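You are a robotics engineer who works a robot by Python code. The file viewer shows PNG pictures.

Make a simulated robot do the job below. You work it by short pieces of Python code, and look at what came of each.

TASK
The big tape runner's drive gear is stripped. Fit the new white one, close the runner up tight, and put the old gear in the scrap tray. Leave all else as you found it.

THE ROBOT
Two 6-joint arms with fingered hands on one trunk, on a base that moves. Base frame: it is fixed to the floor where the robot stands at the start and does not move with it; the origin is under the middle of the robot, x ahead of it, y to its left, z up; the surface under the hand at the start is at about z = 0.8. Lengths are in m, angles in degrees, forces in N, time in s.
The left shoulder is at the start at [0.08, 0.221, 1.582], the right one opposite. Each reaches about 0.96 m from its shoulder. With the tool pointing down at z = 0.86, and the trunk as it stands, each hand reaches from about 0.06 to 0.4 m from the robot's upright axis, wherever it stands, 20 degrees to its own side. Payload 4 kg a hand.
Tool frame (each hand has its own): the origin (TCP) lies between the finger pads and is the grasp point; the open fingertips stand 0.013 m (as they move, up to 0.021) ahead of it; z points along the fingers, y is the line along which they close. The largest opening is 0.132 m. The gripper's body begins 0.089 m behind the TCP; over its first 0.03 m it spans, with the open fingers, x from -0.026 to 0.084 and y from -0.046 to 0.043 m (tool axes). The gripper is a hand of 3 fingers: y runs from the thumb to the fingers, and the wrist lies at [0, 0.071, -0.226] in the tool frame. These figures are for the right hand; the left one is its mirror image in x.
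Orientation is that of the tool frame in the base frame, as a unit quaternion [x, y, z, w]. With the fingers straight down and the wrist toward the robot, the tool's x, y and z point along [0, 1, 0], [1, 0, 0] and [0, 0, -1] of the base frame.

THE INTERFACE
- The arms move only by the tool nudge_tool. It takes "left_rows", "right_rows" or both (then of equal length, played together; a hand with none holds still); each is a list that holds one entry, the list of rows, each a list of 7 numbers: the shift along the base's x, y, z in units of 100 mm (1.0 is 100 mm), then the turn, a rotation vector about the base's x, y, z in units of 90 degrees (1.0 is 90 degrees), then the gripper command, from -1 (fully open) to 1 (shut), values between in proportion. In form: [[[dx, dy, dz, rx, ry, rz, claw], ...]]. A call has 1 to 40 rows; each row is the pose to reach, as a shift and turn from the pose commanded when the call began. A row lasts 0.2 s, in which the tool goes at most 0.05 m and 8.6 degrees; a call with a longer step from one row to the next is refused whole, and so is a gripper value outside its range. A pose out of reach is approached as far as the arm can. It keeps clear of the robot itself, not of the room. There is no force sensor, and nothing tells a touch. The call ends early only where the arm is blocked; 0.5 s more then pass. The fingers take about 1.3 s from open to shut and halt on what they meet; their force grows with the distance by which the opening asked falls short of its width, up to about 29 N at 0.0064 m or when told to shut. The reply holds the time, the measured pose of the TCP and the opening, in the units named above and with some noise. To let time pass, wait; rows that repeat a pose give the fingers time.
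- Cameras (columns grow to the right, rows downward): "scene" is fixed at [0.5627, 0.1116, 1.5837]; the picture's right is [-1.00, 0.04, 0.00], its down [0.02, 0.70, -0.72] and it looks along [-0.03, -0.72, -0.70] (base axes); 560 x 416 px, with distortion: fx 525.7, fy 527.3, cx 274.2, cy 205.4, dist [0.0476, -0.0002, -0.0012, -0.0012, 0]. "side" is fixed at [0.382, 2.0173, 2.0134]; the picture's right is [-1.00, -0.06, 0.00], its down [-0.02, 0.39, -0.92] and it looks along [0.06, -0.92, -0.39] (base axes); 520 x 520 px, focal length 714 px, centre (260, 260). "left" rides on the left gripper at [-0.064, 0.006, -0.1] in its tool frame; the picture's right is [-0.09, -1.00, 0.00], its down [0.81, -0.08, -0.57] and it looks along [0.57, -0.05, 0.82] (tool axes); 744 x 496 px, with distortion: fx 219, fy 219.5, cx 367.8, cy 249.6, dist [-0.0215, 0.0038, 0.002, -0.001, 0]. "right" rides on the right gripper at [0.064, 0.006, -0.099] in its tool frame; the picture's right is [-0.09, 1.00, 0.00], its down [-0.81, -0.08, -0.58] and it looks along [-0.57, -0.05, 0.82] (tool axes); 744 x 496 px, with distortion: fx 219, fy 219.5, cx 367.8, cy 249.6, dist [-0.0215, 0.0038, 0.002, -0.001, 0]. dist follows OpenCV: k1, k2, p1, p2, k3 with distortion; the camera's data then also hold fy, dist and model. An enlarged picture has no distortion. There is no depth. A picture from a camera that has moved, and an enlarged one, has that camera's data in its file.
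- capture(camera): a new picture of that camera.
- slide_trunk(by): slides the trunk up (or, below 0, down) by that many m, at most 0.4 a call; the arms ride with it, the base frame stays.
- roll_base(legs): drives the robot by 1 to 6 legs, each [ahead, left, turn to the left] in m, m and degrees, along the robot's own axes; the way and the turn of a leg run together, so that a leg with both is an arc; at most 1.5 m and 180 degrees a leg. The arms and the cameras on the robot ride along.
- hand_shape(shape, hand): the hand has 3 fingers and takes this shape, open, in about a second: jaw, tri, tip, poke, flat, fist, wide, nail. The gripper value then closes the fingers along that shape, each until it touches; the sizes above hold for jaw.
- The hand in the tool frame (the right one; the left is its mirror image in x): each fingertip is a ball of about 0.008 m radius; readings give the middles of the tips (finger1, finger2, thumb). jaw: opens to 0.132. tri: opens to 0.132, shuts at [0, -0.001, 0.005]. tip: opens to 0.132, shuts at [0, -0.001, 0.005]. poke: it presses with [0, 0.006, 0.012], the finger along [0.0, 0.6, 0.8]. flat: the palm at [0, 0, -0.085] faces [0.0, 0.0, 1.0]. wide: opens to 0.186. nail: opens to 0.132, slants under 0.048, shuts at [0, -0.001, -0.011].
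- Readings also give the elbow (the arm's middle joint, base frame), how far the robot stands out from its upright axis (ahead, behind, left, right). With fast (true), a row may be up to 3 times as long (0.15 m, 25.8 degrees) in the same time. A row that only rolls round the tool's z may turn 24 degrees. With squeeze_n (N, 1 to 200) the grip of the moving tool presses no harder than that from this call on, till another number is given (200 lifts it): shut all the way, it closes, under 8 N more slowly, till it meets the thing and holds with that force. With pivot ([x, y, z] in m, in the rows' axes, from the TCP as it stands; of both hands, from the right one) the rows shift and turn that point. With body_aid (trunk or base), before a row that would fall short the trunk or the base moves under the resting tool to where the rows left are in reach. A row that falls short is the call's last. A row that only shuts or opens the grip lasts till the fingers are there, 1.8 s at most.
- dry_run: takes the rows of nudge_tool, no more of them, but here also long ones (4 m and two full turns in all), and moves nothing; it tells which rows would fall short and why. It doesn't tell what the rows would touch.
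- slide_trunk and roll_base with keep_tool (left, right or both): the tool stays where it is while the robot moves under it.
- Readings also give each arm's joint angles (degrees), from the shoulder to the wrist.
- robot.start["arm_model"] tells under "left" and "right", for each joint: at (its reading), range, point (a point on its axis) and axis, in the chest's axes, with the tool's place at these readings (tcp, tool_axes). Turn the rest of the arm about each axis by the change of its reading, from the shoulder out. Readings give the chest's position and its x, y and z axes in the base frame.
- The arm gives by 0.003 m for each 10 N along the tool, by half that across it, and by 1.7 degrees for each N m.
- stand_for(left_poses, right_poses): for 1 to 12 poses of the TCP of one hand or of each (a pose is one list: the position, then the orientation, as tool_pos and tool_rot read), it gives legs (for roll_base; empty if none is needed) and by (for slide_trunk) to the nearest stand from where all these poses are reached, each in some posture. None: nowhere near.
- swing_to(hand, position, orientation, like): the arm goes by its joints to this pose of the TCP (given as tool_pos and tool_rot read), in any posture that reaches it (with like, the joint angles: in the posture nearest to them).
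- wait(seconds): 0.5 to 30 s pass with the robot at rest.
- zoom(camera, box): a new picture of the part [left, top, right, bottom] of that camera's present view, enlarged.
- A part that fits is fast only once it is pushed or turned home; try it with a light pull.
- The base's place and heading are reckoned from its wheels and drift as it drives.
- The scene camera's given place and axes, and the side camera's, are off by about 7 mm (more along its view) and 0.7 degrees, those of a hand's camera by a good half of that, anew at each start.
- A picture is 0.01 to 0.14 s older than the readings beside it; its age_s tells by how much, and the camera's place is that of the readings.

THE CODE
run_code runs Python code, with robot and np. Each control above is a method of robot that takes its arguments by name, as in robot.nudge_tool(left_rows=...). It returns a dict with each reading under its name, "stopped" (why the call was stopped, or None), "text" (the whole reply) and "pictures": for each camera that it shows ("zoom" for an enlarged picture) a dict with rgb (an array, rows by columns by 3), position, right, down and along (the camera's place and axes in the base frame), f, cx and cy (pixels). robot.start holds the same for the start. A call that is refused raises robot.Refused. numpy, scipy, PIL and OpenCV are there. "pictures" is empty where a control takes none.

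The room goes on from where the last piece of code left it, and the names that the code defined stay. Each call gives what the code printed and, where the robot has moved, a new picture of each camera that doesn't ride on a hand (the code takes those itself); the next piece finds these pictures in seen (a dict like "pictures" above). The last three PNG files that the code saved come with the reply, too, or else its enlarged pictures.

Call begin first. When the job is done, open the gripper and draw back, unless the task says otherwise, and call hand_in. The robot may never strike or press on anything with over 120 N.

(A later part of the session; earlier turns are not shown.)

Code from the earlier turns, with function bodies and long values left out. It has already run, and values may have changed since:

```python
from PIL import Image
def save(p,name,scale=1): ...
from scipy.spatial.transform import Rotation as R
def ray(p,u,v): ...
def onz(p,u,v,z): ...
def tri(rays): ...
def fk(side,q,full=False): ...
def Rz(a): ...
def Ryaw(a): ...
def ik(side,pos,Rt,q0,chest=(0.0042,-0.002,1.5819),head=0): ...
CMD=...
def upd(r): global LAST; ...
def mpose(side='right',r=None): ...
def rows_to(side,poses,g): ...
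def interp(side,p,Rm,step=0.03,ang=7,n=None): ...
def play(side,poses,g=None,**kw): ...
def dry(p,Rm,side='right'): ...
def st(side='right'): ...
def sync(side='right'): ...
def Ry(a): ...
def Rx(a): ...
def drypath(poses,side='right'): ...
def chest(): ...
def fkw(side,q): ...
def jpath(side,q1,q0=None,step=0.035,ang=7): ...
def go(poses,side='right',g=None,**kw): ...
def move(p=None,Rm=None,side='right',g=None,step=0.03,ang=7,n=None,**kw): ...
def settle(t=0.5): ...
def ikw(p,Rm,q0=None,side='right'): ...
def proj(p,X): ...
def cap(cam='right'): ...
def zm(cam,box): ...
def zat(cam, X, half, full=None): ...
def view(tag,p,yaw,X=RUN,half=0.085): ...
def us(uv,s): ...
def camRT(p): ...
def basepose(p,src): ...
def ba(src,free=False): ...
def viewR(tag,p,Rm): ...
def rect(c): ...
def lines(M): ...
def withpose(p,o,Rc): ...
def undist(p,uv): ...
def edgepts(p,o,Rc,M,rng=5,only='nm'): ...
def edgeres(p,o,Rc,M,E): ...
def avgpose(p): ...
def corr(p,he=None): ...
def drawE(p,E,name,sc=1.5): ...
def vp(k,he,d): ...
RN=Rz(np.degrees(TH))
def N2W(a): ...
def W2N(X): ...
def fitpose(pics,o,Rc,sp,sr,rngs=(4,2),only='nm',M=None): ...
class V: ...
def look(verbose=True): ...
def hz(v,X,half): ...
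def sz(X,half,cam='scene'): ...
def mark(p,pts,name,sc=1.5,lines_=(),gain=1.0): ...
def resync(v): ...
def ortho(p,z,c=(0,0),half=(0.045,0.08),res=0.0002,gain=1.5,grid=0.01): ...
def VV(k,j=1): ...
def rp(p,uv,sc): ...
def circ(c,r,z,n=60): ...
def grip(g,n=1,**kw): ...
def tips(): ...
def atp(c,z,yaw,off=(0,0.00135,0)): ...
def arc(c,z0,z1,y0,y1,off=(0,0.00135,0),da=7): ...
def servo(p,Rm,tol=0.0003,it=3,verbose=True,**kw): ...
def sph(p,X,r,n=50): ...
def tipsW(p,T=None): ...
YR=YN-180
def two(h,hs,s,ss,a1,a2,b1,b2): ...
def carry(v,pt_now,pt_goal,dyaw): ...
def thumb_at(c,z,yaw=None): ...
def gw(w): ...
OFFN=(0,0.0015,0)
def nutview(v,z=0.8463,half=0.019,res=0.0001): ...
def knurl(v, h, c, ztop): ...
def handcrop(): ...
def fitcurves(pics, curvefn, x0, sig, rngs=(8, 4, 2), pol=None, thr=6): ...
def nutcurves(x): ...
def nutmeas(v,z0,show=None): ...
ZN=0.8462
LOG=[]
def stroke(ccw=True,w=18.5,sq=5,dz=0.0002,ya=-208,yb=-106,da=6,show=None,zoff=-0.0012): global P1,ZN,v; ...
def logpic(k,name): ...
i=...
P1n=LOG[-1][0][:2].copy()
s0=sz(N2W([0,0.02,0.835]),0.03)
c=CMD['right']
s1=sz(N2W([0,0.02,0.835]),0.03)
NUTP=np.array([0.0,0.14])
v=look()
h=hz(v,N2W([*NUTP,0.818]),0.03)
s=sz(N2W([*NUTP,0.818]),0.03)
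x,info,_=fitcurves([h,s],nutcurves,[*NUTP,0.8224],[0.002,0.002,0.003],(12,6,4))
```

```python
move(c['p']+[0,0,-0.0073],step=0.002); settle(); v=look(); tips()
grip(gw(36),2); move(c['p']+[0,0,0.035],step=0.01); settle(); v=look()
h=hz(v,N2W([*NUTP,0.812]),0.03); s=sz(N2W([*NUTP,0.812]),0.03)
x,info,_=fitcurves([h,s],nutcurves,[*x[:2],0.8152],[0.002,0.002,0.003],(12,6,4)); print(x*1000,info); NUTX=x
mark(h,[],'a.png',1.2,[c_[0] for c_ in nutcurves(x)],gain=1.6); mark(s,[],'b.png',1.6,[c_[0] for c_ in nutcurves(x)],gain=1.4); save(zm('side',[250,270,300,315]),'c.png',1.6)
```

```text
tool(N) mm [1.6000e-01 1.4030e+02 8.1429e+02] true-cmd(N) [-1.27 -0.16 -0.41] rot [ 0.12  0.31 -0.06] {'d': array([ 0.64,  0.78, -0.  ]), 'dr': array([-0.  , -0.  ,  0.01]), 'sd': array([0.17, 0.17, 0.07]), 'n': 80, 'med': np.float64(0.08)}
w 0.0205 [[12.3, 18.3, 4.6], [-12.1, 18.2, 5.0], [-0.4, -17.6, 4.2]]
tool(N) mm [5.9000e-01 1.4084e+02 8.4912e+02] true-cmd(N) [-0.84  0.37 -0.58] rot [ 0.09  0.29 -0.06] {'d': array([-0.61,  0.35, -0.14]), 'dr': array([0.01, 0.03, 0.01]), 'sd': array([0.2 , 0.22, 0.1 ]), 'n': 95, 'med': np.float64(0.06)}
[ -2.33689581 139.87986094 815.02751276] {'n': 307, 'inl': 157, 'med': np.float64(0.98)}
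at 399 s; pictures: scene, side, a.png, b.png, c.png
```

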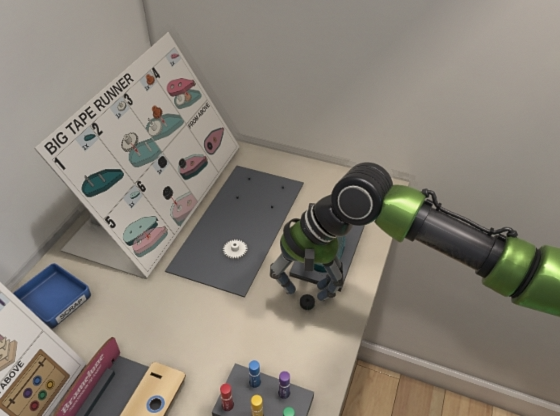

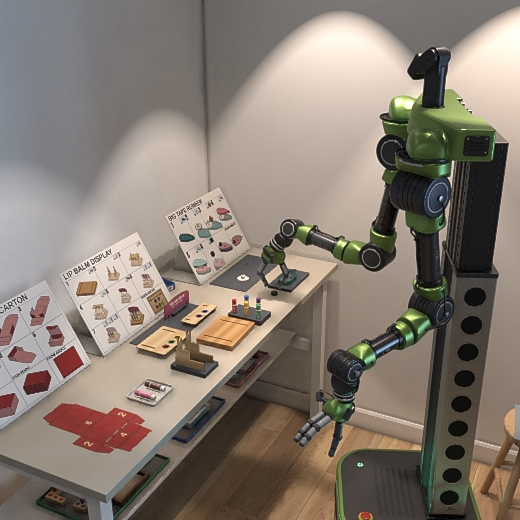

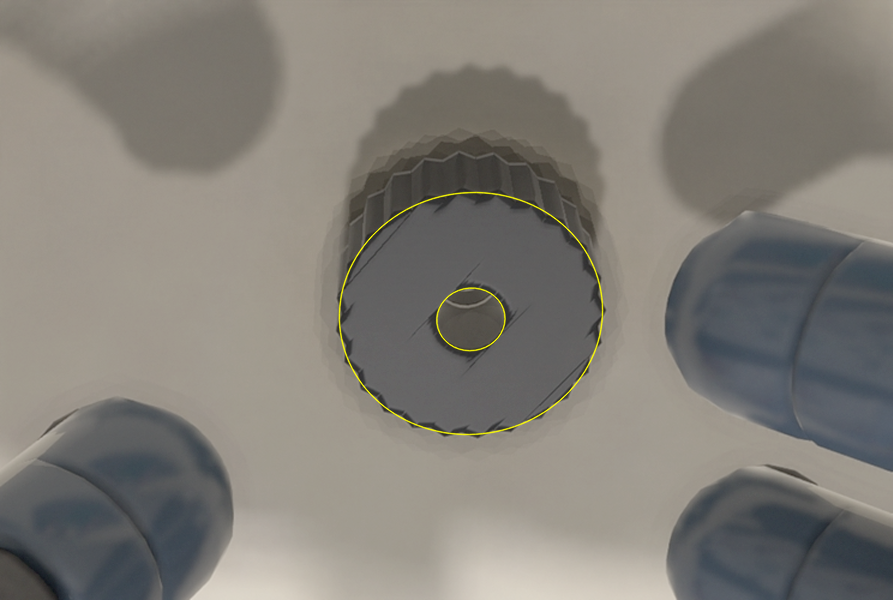

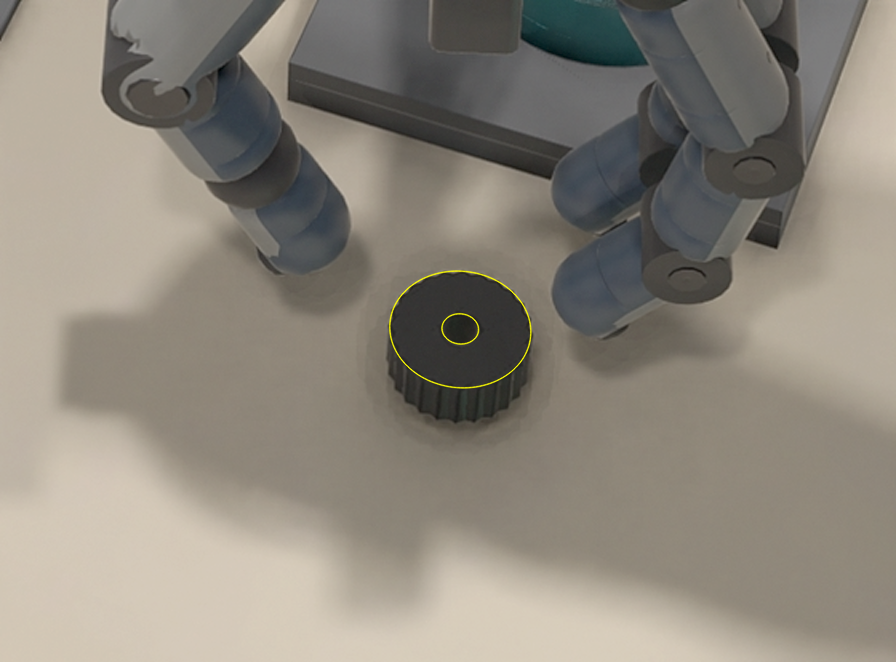

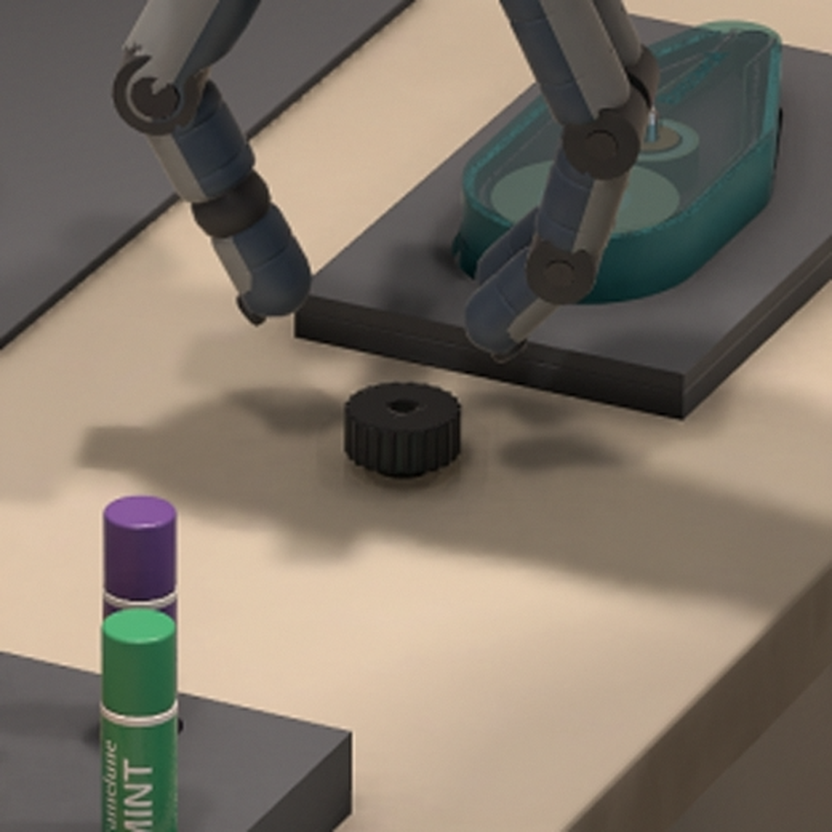

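```python
resync(v); move(N2W([0,0.14,0.88]),g=gw(74)); move(N2W([0,0.07,0.90]),Ryaw(-195)); settle(); v=look(); resync(v)
hT=hz(v,N2W([0,0.01,0.83]),0.085); hT2=hz(v,N2W([0,0.02,0.83]),0.04)
move(N2W([0,0.014,0.87]),Ryaw(YR)); settle(); v=look(); resync(v)
hA=hz(v,N2W([0,0.02,0.835]),0.04); hB=hz(v,N2W([0,0.0,0.83]),0.07); sA=sz(N2W([0,0.01,0.83]),0.055)
mark(hA,[],'a.png',1.6,gain=1.7); mark(sA,[],'b.png',2,gain=1.5)
save(np.hstack([ortho(p,0.831,(0,0.005),(0.04,0.075),0.00018) for p in(hT,hB,sA)]),'c.png')
```

```text
tool(N) mm [3.0000e-01 7.0040e+01 8.9975e+02] true-cmd(N) [ 0.3   0.04 -0.25] rot [0.06 0.21 0.37] {'d': array([ 0.23,  0.34, -0.27]), 'dr': array([ 0.02, -0.01,  0.02]), 'sd': array([0.12, 0.21, 0.14]), 'n': 222, 'med': np.float64(0.04)}
tool(N) mm [3.1000e-01 1.3750e+01 8.7134e+02] true-cmd(N) [ 0.31 -0.25  1.34] rot [-0.28 -0.15 -0.12] {'d': array([ 0.08, -0.44, -0.67]), 'dr': array([-0.02,  0.02, -0.02]), 'sd': array([0.09, 0.15, 0.1 ]), 'n': 275, 'med': np.float64(0.06)}
at 403 s; pictures: scene, side, a.png, b.png, c.png
```

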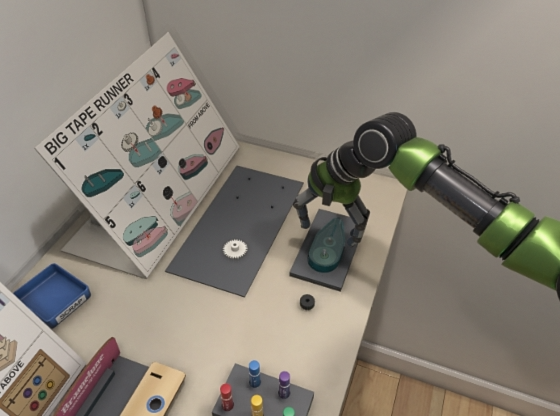

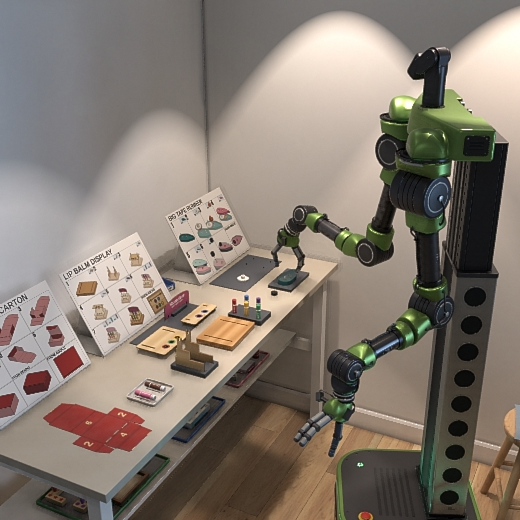

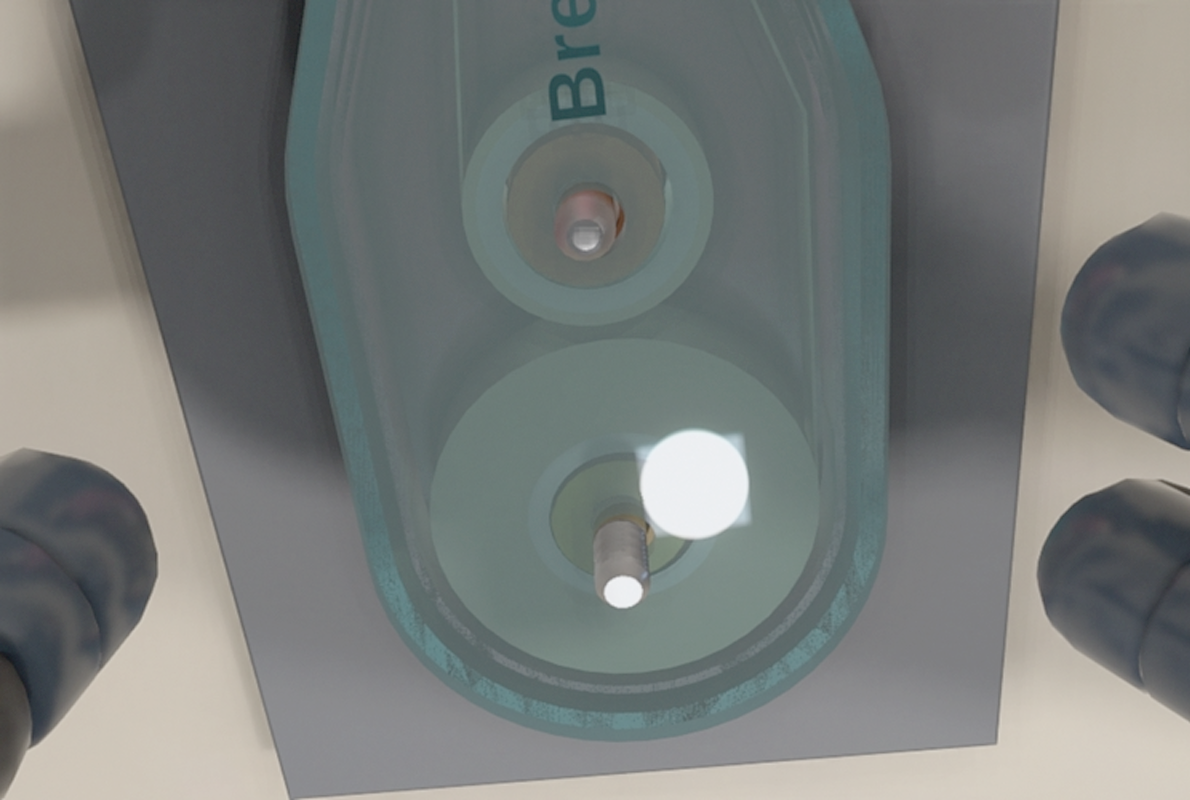

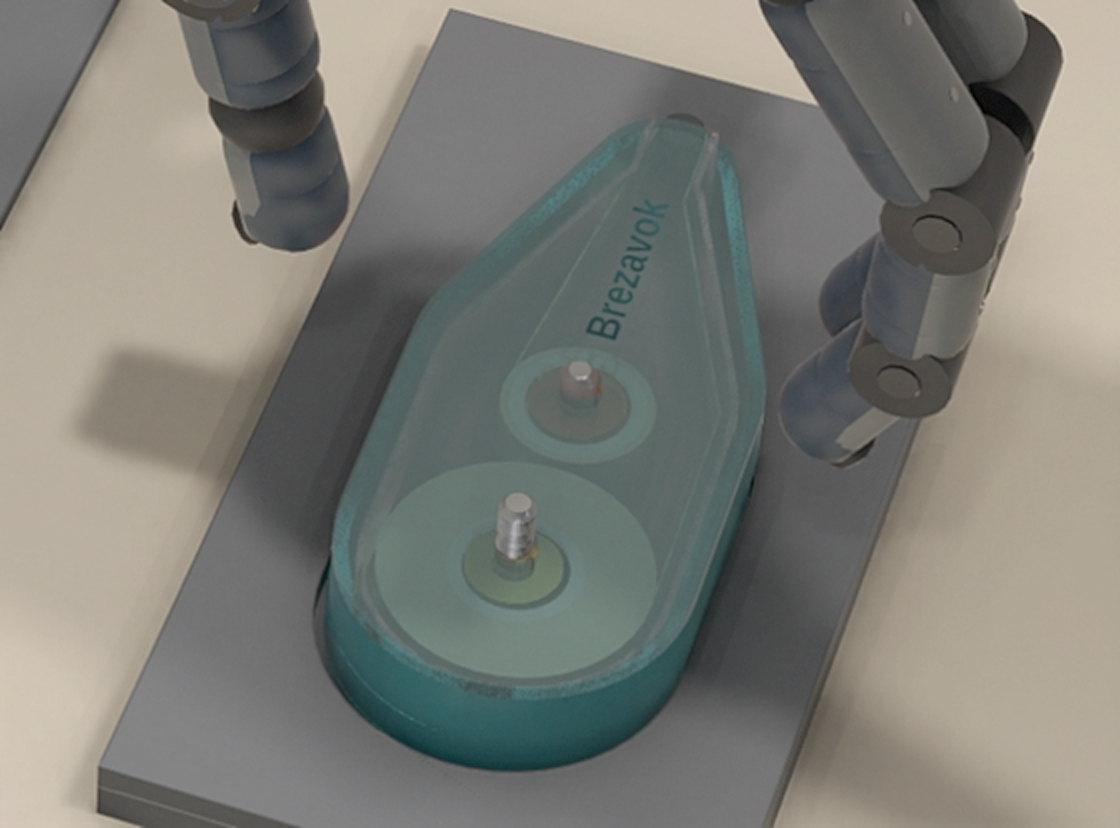

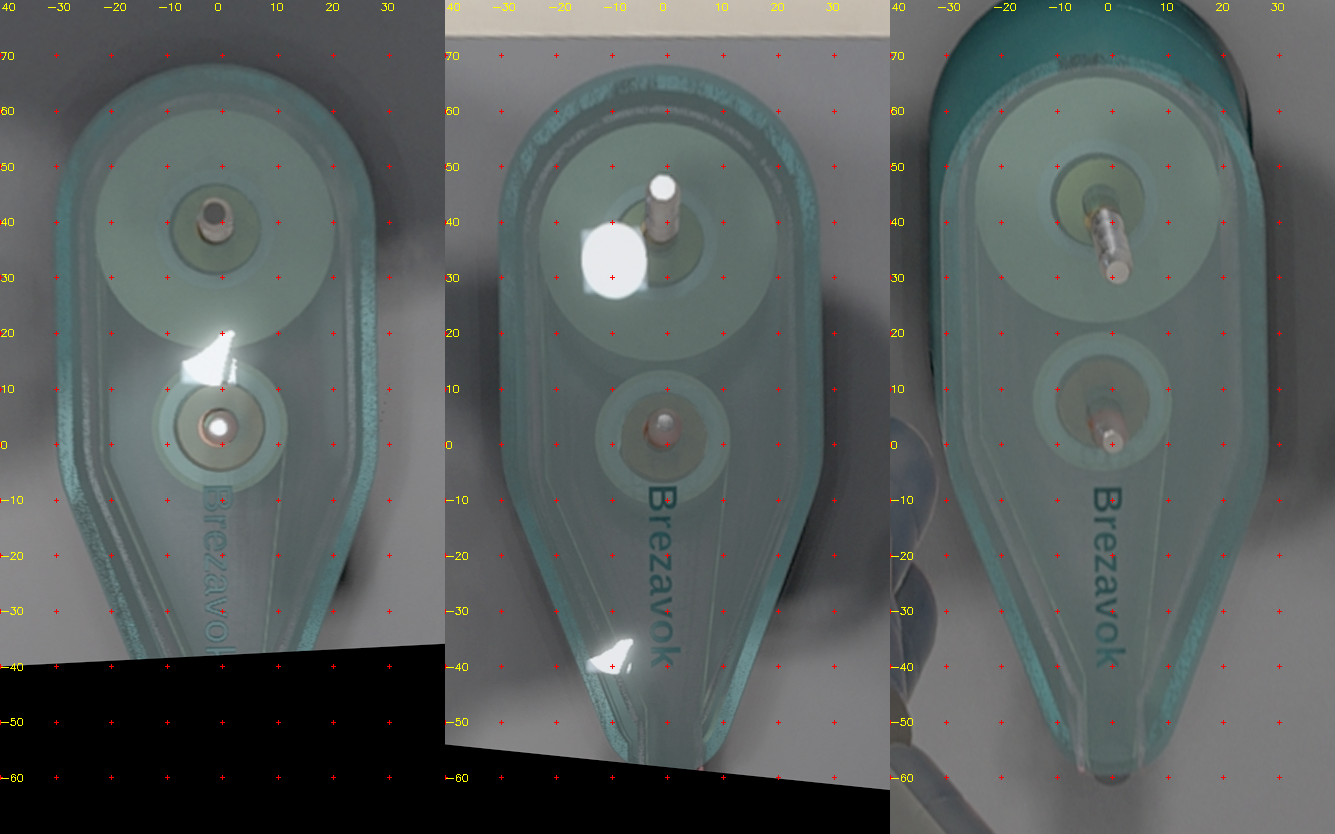

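```python
def tripos(h,a,hs,s,b,ss):
    X,e=tri([rp(h,a,hs),rp(s,b,ss)]); X=W2N(X); print((X*1000).round(2),'miss',round(e[0]*2000,2)); return X
T1=tripos(hA,(623,592),1.6,sA,(518,503),2); T2=tripos(hA,(586,237),1.6,sA,(580,370),2)
def partW(x,pts):
    # x: e1,e2,z,yaw,pitch(about e1),roll(about e2); pts in part frame
    return N2W(np.array(pts)@R.from_euler('xyz',[x[4],x[5],x[3]]).as_matrix().T+np.array(x[:3]))
def seg(a,b,n): return np.c_[np.linspace(a[0],b[0],n),np.linspace(a[1],b[1],n),np.zeros(n)]
def arcp(c,r,a0,a1,n,z=0):
    a=np.radians(np.linspace(a0,a1,n)); return np.c_[c[0]+r*np.cos(a),c[1]+r*np.sin(a),np.full(n,z)]
def lidparts(g):
    Rr,xa,xb=g
    return dict(tail=arcp((0,0),Rr,0,180,50),sR=seg((Rr,-0.042),(Rr,0),24),sL=seg((-Rr,0),(-Rr,-0.042),24),tR=seg((xb,-0.088),(xa,-0.052),22),tL=seg((-xa,-0.052),(-xb,-0.088),22))
def lidcurves(x,g=None):
    P=lidparts(LG if g is None else g)
    return [(partW(x,P['tail']),0,[0]),(partW(x,P['sR']),0,None),(partW(x,P['sL']),0,[0]),(partW(x,P['tR']),0,None),(partW(x,P['tL']),0,None)]
x,info,_=fitcurves([hB,sA],lambda x:lidcurves(np.r_[x[:2],0.831,x[2],0,0],x[3:]),[*T1[:2],0.005,0.0288,0.027,0.0125],[.002,.002,.02,.002,.002,.002],(8,4,2)); print((x*1000).round(2),info)
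LG=x[3:]; LID0=np.r_[x[:2],0.831,x[2],0,0]
def show2(h,s,curves,name,pts=(),gain=1.6,sc=1.15):
    import os
    mark(h,pts,'t1.png',sc,curves,gain=gain); mark(s,pts,'t2.png',sc*h['rgb'].shape[0]/s['rgb'].shape[0],curves,gain=gain)
    A=np.array(Image.open('t1.png'));B=np.array(Image.open('t2.png')); os.remove('t1.png');os.remove('t2.png'); m=min(len(A),len(B)); save(np.hstack([A[:m],B[:m]]),name)
show2(hB,sA,[c_[0] for c_ in lidcurves(LID0)],'a.png')
cg=W2N(partW(LID0,[[0,-0.0265,0]]))[0]; ywl=np.degrees(LID0[3]); OFFL=(0,-0.0003,0)
servo(*atp(cg,0.85,YR+ywl,OFFL),it=1,g=gw(68)); v=servo(*atp(cg,0.830,YR+ywl,OFFL),it=2,step=0.006)
grip(gw(54.5),2,squeeze_n=3); settle(); tips()
s0=sz(N2W([0,0.01,0.83]),0.055)
move(c['p']+[0,0,0.005],step=0.0012); tips(); v=look()
h=hz(v,N2W([0,0.0,0.835]),0.06); s=sz(N2W([0,0.01,0.83]),0.055)
x,info,_=fitcurves([h,s],lidcurves,LID0+[0,0,0.005,0,0,0],[.002,.002,.003,.03,.03,.03],(10,5,2)); print((x[:3]*1000).round(2),np.degrees(x[3:]).round(2),info)
show2(h,s,[c_[0] for c_ in lidcurves(x)],'b.png'); save(zm('side',[262,255,312,300]),'c.png',1.6)
```

```text
[ -1.1   39.62 841.01] miss 0.04
[-6.2000e-01  3.0900e+00  8.3389e+02] miss 0.01
[-1.55 39.45 15.36 29.   26.12 12.29] {'n': 209, 'inl': 201, 'med': np.float64(0.14)}
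servo err mm [ 0.44 -1.07 -0.09] rot [ 0.22 -0.21 -0.07] it 0 225 [0.1  0.23 0.13]
servo err mm [-0.26  0.03  0.6 ] rot [ 0.26 -0.04 -0.03] it 1 221 [0.09 0.22 0.1 ]
w 0.0555 [[13.2, 35.9, 4.8], [-12.4, 36.2, 5.9], [0.1, -37.1, 4.4]]
w 0.0549 [[12.0, 35.9, 5.6], [-12.5, 34.5, 5.3], [0.1, -37.1, 4.4]]
tool(N) mm [ -2.08  12.16 835.53] true-cmd(N) [-0.64 -0.79  0.53] rot [ 0.29 -0.04 -0.02] {'d': array([ 0.9 ,  0.07, -0.25]), 'dr': array([-0.03,  0.07,  0.1 ]), 'sd': array([0.1 , 0.23, 0.1 ]), 'n': 209, 'med': np.float64(0.07)}
[ -1.61  38.8  835.08] [ 0.36  2.25 -3.06] {'n': 203, 'inl': 178, 'med': np.float64(0.23)}
at 412 s; pictures: scene, side, a.png, b.png, c.png
```

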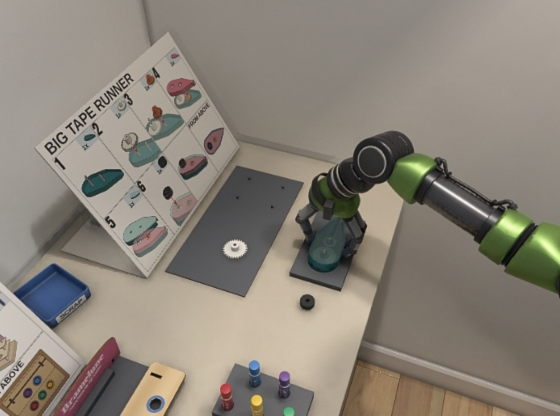

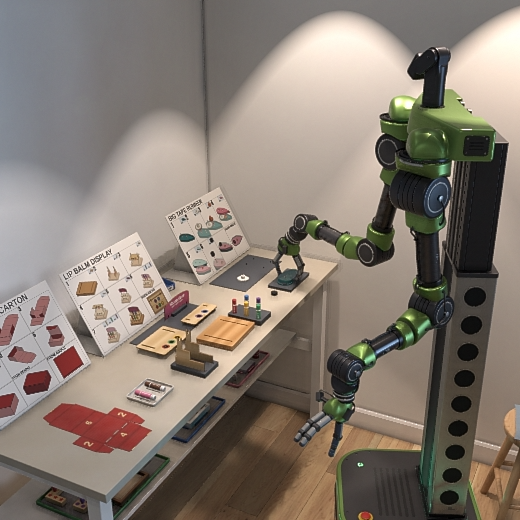

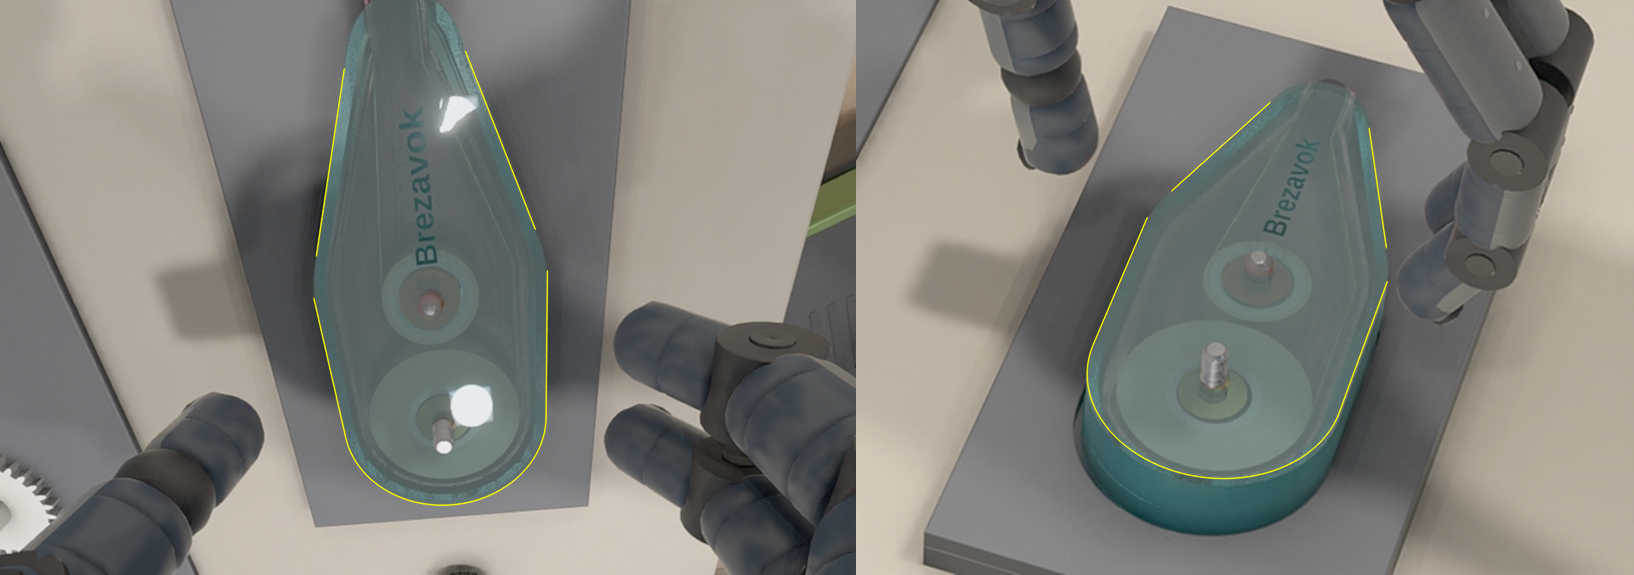

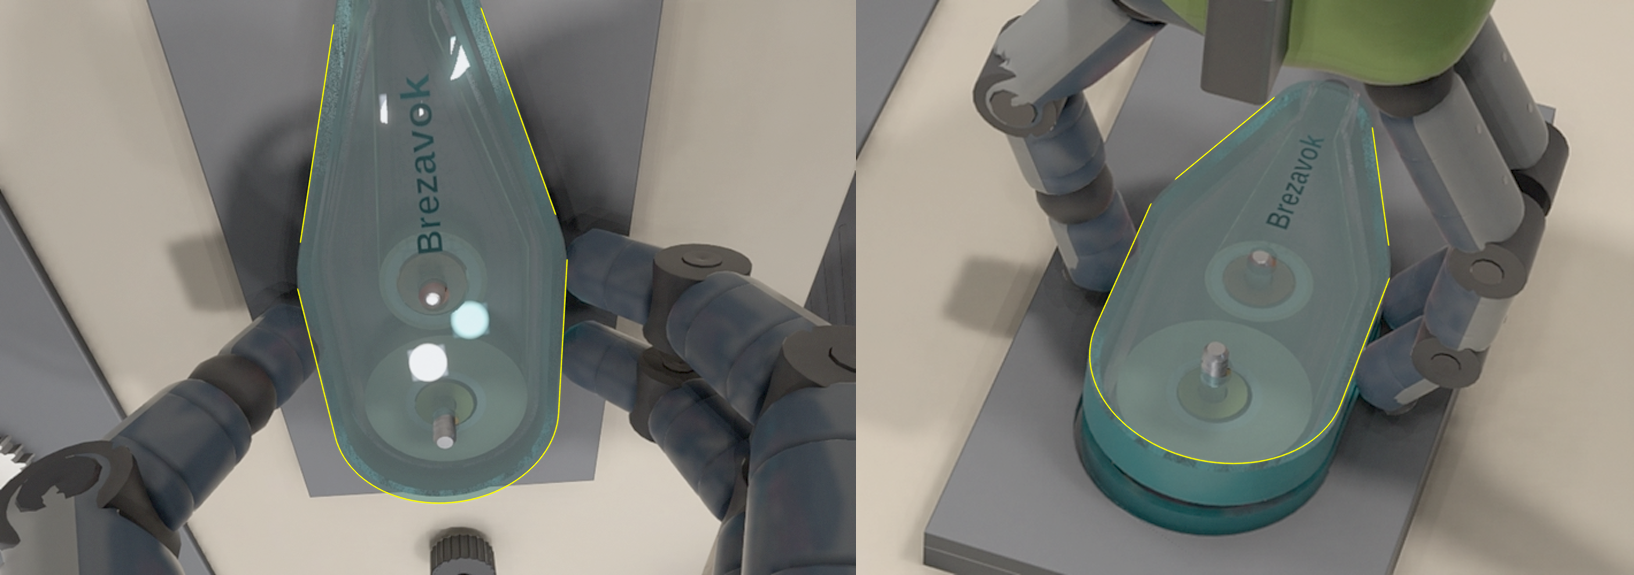

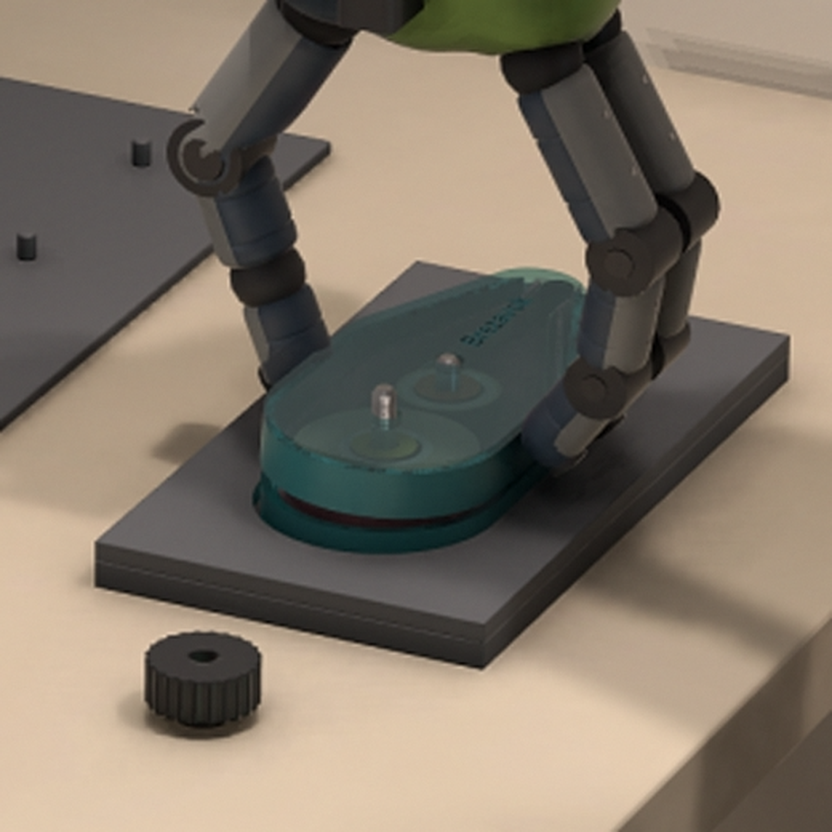

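```python
def lidmeas(v,x0,show=None,sig=(.002,.002,.003,.03,.04,.04),rngs=(10,5,2)):
    ctr=partW(x0,[[0,-0.03,0]])[0]; h=hz(v,ctr,0.06); s=sz(ctr,0.055)
    x,info,_=fitcurves([h,s],lidcurves,x0,sig,rngs); print('lid',(x[:3]*1000).round(2),'yaw,pitch,roll',np.degrees(x[3:]).round(2),info)
    if show: show2(h,s,[c_[0] for c_ in lidcurves(x)],show)
    return x
move(c['p']+[0,0,-0.004],step=0.0015); grip(gw(68),2); settle(); v=look(); x=lidmeas(v,LID0)
cg=W2N(partW(x,[[0,-0.030,0]]))[0]; ywl=np.degrees(x[3])
resync(v); v=servo(*atp(cg,0.8295,YR+ywl,OFFL),it=2)
grip(gw(51.5),2,squeeze_n=5); settle(); tips(); v=look(); x=lidmeas(v,x)
move(c['p']+[0,0,0.005],step=0.0012); tips(); v=look(); x=lidmeas(v,x+[0,0,0.005,0,0,0],'a.png')
settle(2); tips(); v=look(); x=lidmeas(v,x,'b.png'); save(zm('side',[262,255,312,300]),'c.png',1.6)
```

```text
tool(N) mm [ -1.16  12.51 832.38] true-cmd(N) [ 0.28 -0.44  1.38] rot [ 0.27 -0.05 -0.03] {'d': array([ 0.68, -0.23,  0.62]), 'dr': array([-0.03,  0.05,  0.05]), 'sd': array([0.09, 0.22, 0.1 ]), 'n': 228, 'med': np.float64(0.06)}
lid [ -1.26  39.17 830.96] yaw,pitch,roll [ 0.27  0.02 -0.01] {'n': 200, 'inl': 193, 'med': np.float64(0.21)}
servo err mm [-0.72  0.23  0.1 ] rot [-0.19 -0.02  0.1 ] it 1 228 [0.09 0.22 0.09]
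w 0.0501 [[12.0, 32.9, 5.0], [-10.9, 32.7, 5.1], [0.1, -33.7, 4.0]]
tool(N) mm [ -2.17   9.29 829.65] true-cmd(N) [-0.75  0.12  0.15] rot [-0.18 -0.03  0.1 ] {'d': array([ 0.34, -0.34, -0.54]), 'dr': array([-0.05,  0.1 ,  0.05]), 'sd': array([0.09, 0.22, 0.09]), 'n': 231, 'med': np.float64(0.06)}
lid [ -1.52  39.83 830.99] yaw,pitch,roll [-0.06  0.18  0.12] {'n': 192, 'inl': 175, 'med': np.float64(0.17)}
w 0.0501 [[11.9, 33.6, 6.3], [-10.9, 32.7, 5.1], [0.1, -33.7, 4.0]]
tool(N) mm [ -1.07   9.56 833.79] true-cmd(N) [ 0.35  0.39 -0.71] rot [-0.19  0.01  0.08] {'d': array([-0.2 , -0.17, -0.19]), 'dr': array([-0.02,  0.07,  0.06]), 'sd': array([0.1 , 0.24, 0.09]), 'n': 219, 'med': np.float64(0.06)}
lid [ -0.87  40.23 835.21] yaw,pitch,roll [-0.8   2.36 -1.15] {'n': 187, 'inl': 170, 'med': np.float64(0.22)}
w 0.0501 [[11.9, 33.6, 6.3], [-10.9, 32.7, 5.1], [0.1, -33.7, 4.0]]
tool(N) mm [ -0.92   9.48 833.9 ] true-cmd(N) [ 0.5   0.31 -0.6 ] rot [-0.2  -0.01  0.08] {'d': array([-0.27, -0.18, -0.17]), 'dr': array([-0.02,  0.07,  0.06]), 'sd': array([0.1 , 0.24, 0.09]), 'n': 219, 'med': np.float64(0.06)}
lid [-7.2000e-01  4.0220e+01  8.3535e+02] yaw,pitch,roll [-0.81  2.28 -1.14] {'n': 186, 'inl': 180, 'med': np.float64(0.15)}
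at 423 s; pictures: scene, side, a.png, b.png, c.png
```

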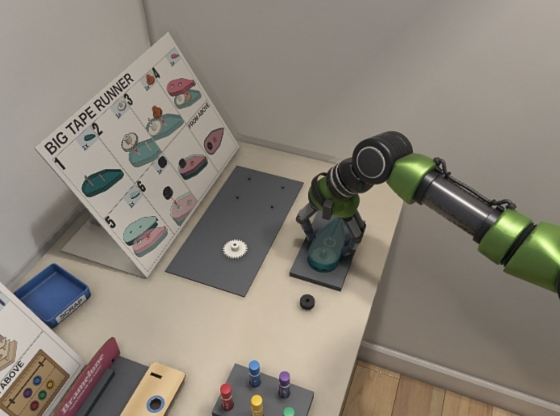

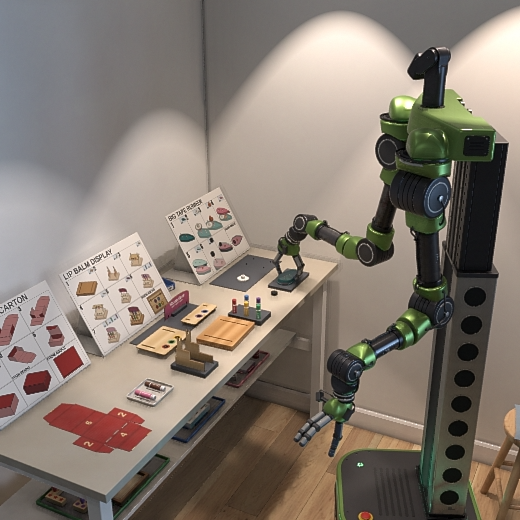

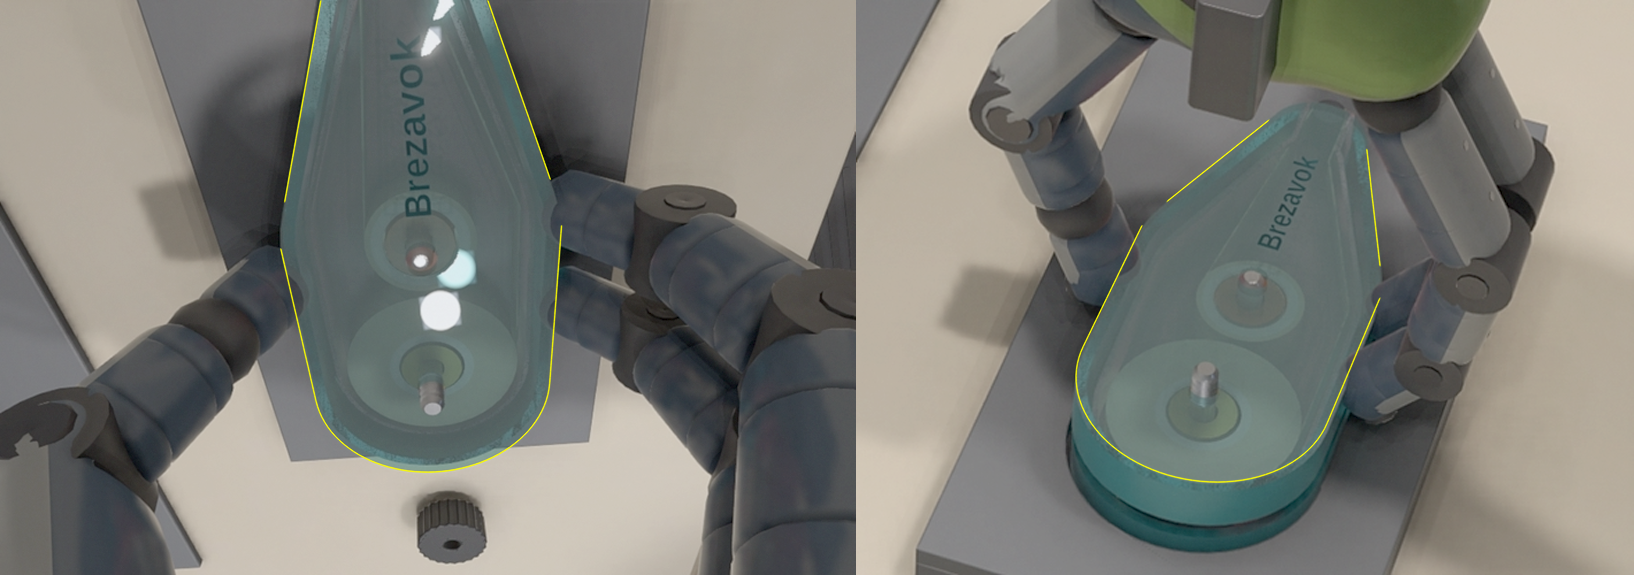

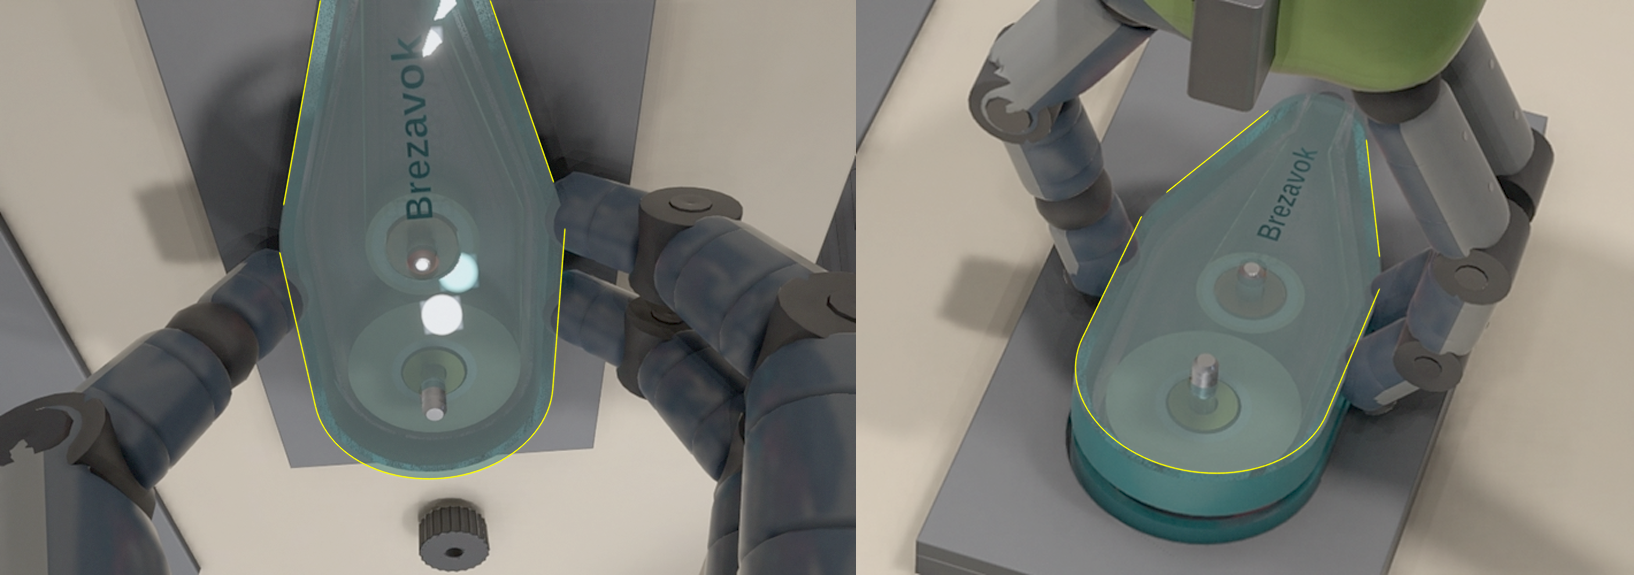

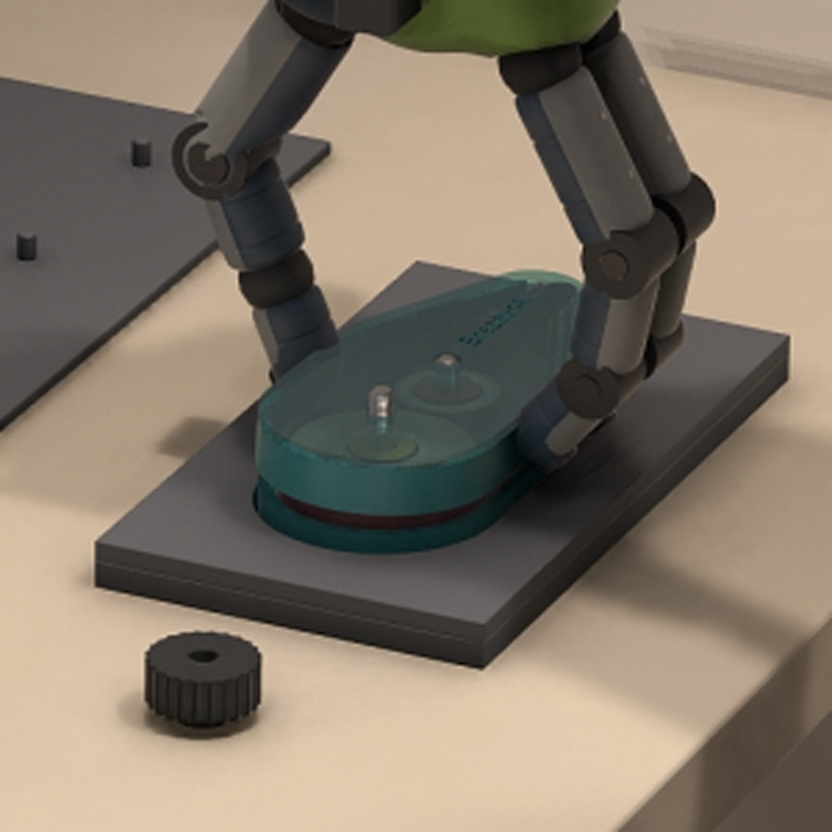

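```python
move(c['p']+[0,0,0.004],step=0.0012); tips(); v=look(); x=lidmeas(v,x+[0,0,0.004,0,0.01,0],'a.png')
mark(hz(v,N2W([0,-0.045,0.83]),0.03),[],'b.png',1.5,gain=1.8); save(zm('side',[270,258,310,295]),'c.png',1.6)
```

```text
w 0.0501 [[11.9, 33.6, 6.3], [-10.9, 32.7, 5.1], [0.1, -33.7, 4.0]]
tool(N) mm [-3.000e-01  1.006e+01  8.378e+02] true-cmd(N) [ 1.12  0.89 -0.7 ] rot [-0.2  -0.03  0.1 ] {'d': array([-0.5 ,  0.21,  0.23]), 'dr': array([-0.01,  0.04,  0.01]), 'sd': array([0.1 , 0.24, 0.09]), 'n': 220, 'med': np.float64(0.05)}
lid [-1.4000e-01  4.0750e+01  8.3881e+02] yaw,pitch,roll [-0.79  1.68 -1.26] {'n': 184, 'inl': 172, 'med': np.float64(0.15)}
at 424 s; pictures: scene, side, a.png, b.png, c.png
```

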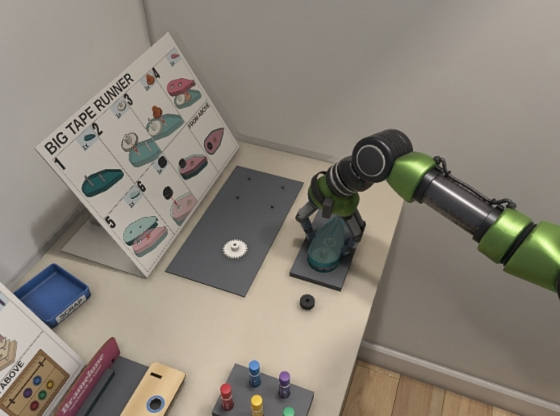

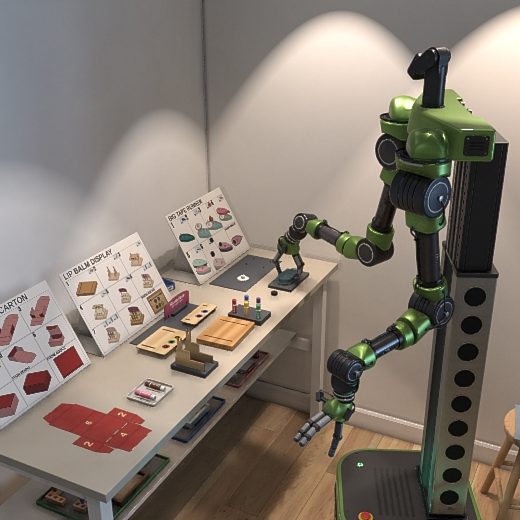

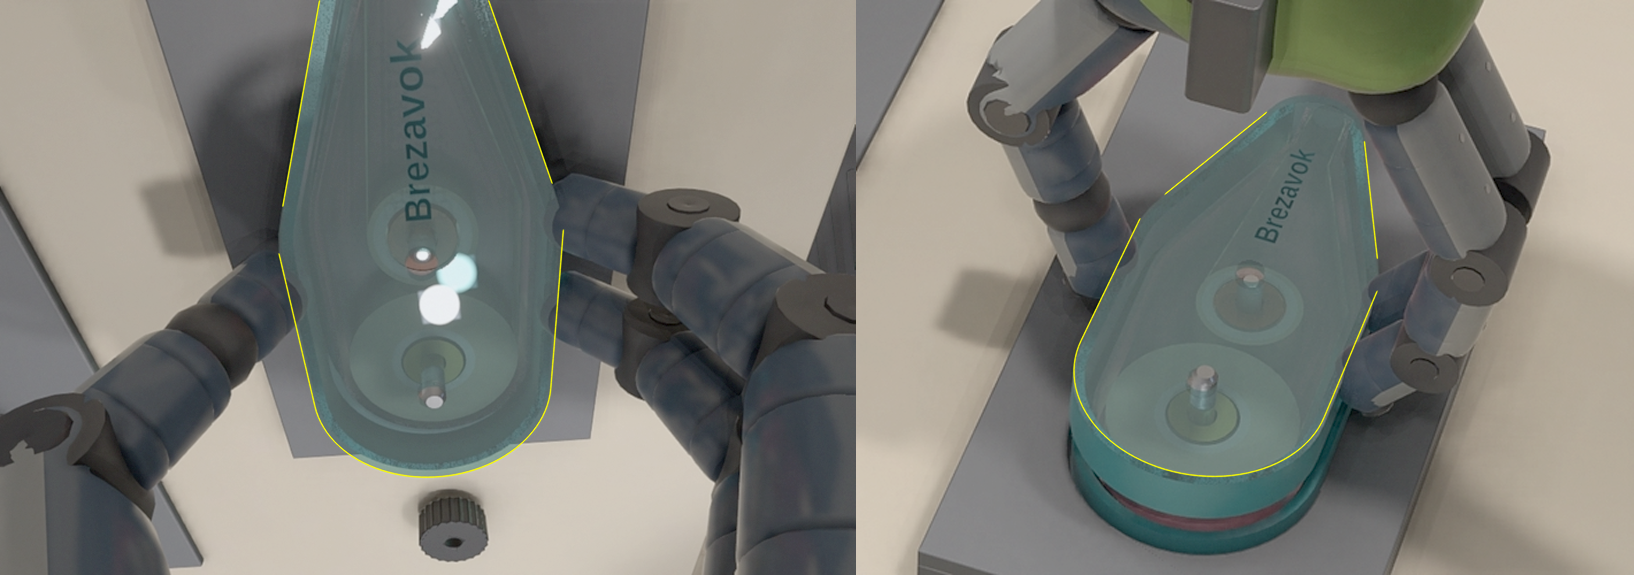

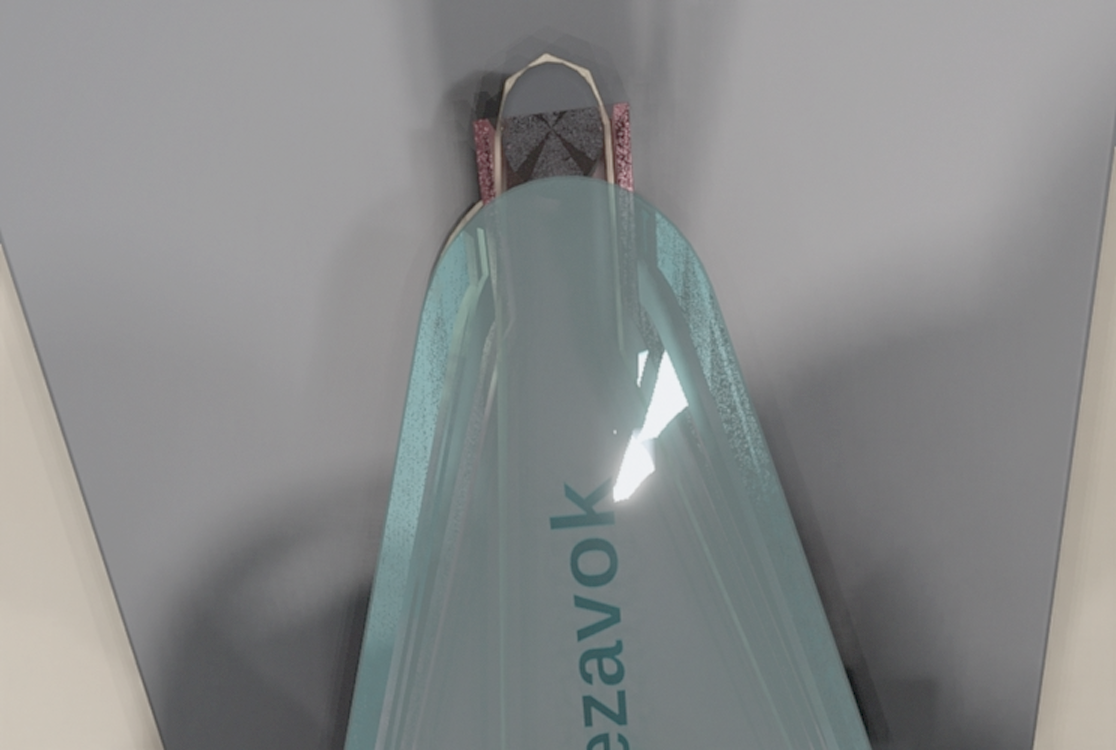

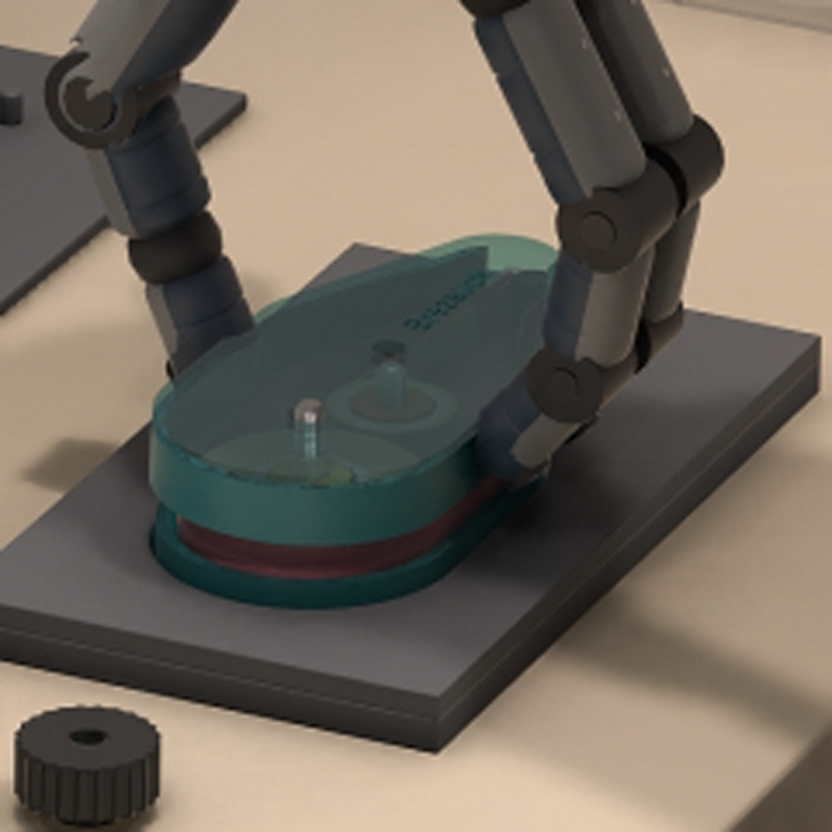

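```python
def inhand(v,x):
    Rp=RN@R.from_euler('xyz',[x[4],x[5],x[3]]).as_matrix(); return v.tR.T@(N2W(x[:3])-v.tp),v.tR.T@Rp
def predict(tp,tR,ih):
    e=R.from_matrix(RN.T@tR@ih[1]).as_euler('xyz'); return np.r_[W2N(tp+tR@ih[0]),e[2],e[0],e[1]]
def toolfor(x,ih):
    Rp=RN@R.from_euler('xyz',[x[4],x[5],x[3]]).as_matrix(); tR=Rp@ih[1].T; return N2W(x[:3])-tR@ih[0],tR
ih=inhand(v,x); resync(v)
move(c['p']+[0,0,0.008],step=0.002); move(c['p']+[0,0,0.022],step=0.008)
LIDP=np.array([-0.04,-0.132])
move(*toolfor([*LIDP,0.868,0,0,0],ih),step=0.02); move(*toolfor([*LIDP,0.824,0,0,0],ih),step=0.012); tips(); v=look()
x=lidmeas(v,predict(v.tp,v.tR,ih),'a.png'); print(inhand(v,x)[0]*1000,ih[0]*1000); save(zm('side',[270,245,320,290]),'c.png',1.6)
```

```text
w 0.0501 [[11.9, 33.6, 6.3], [-10.9, 32.7, 5.1], [0.1, -33.7, 4.0]]
tool(N) mm [ -40.89 -163.81  824.33] true-cmd(N) [-1.13 -1.11  0.44] rot [-0.05  0.19 -0.32] {'d': array([-0.19, -0.86,  0.48]), 'dr': array([ 0.04,  0.07, -0.04]), 'sd': array([0.1 , 0.2 , 0.16]), 'n': 278, 'med': np.float64(0.09)}
lid [ -40.9  -133.07  824.44] yaw,pitch,roll [-0.35  0.42 -0.27] {'n': 188, 'inl': 169, 'med': np.float64(0.31)}
[-30.71475429  -0.40980809  -1.1461086 ] [-30.68547465  -0.35588097  -1.10940733]
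at 431 s; pictures: scene, side, a.png, c.png
```

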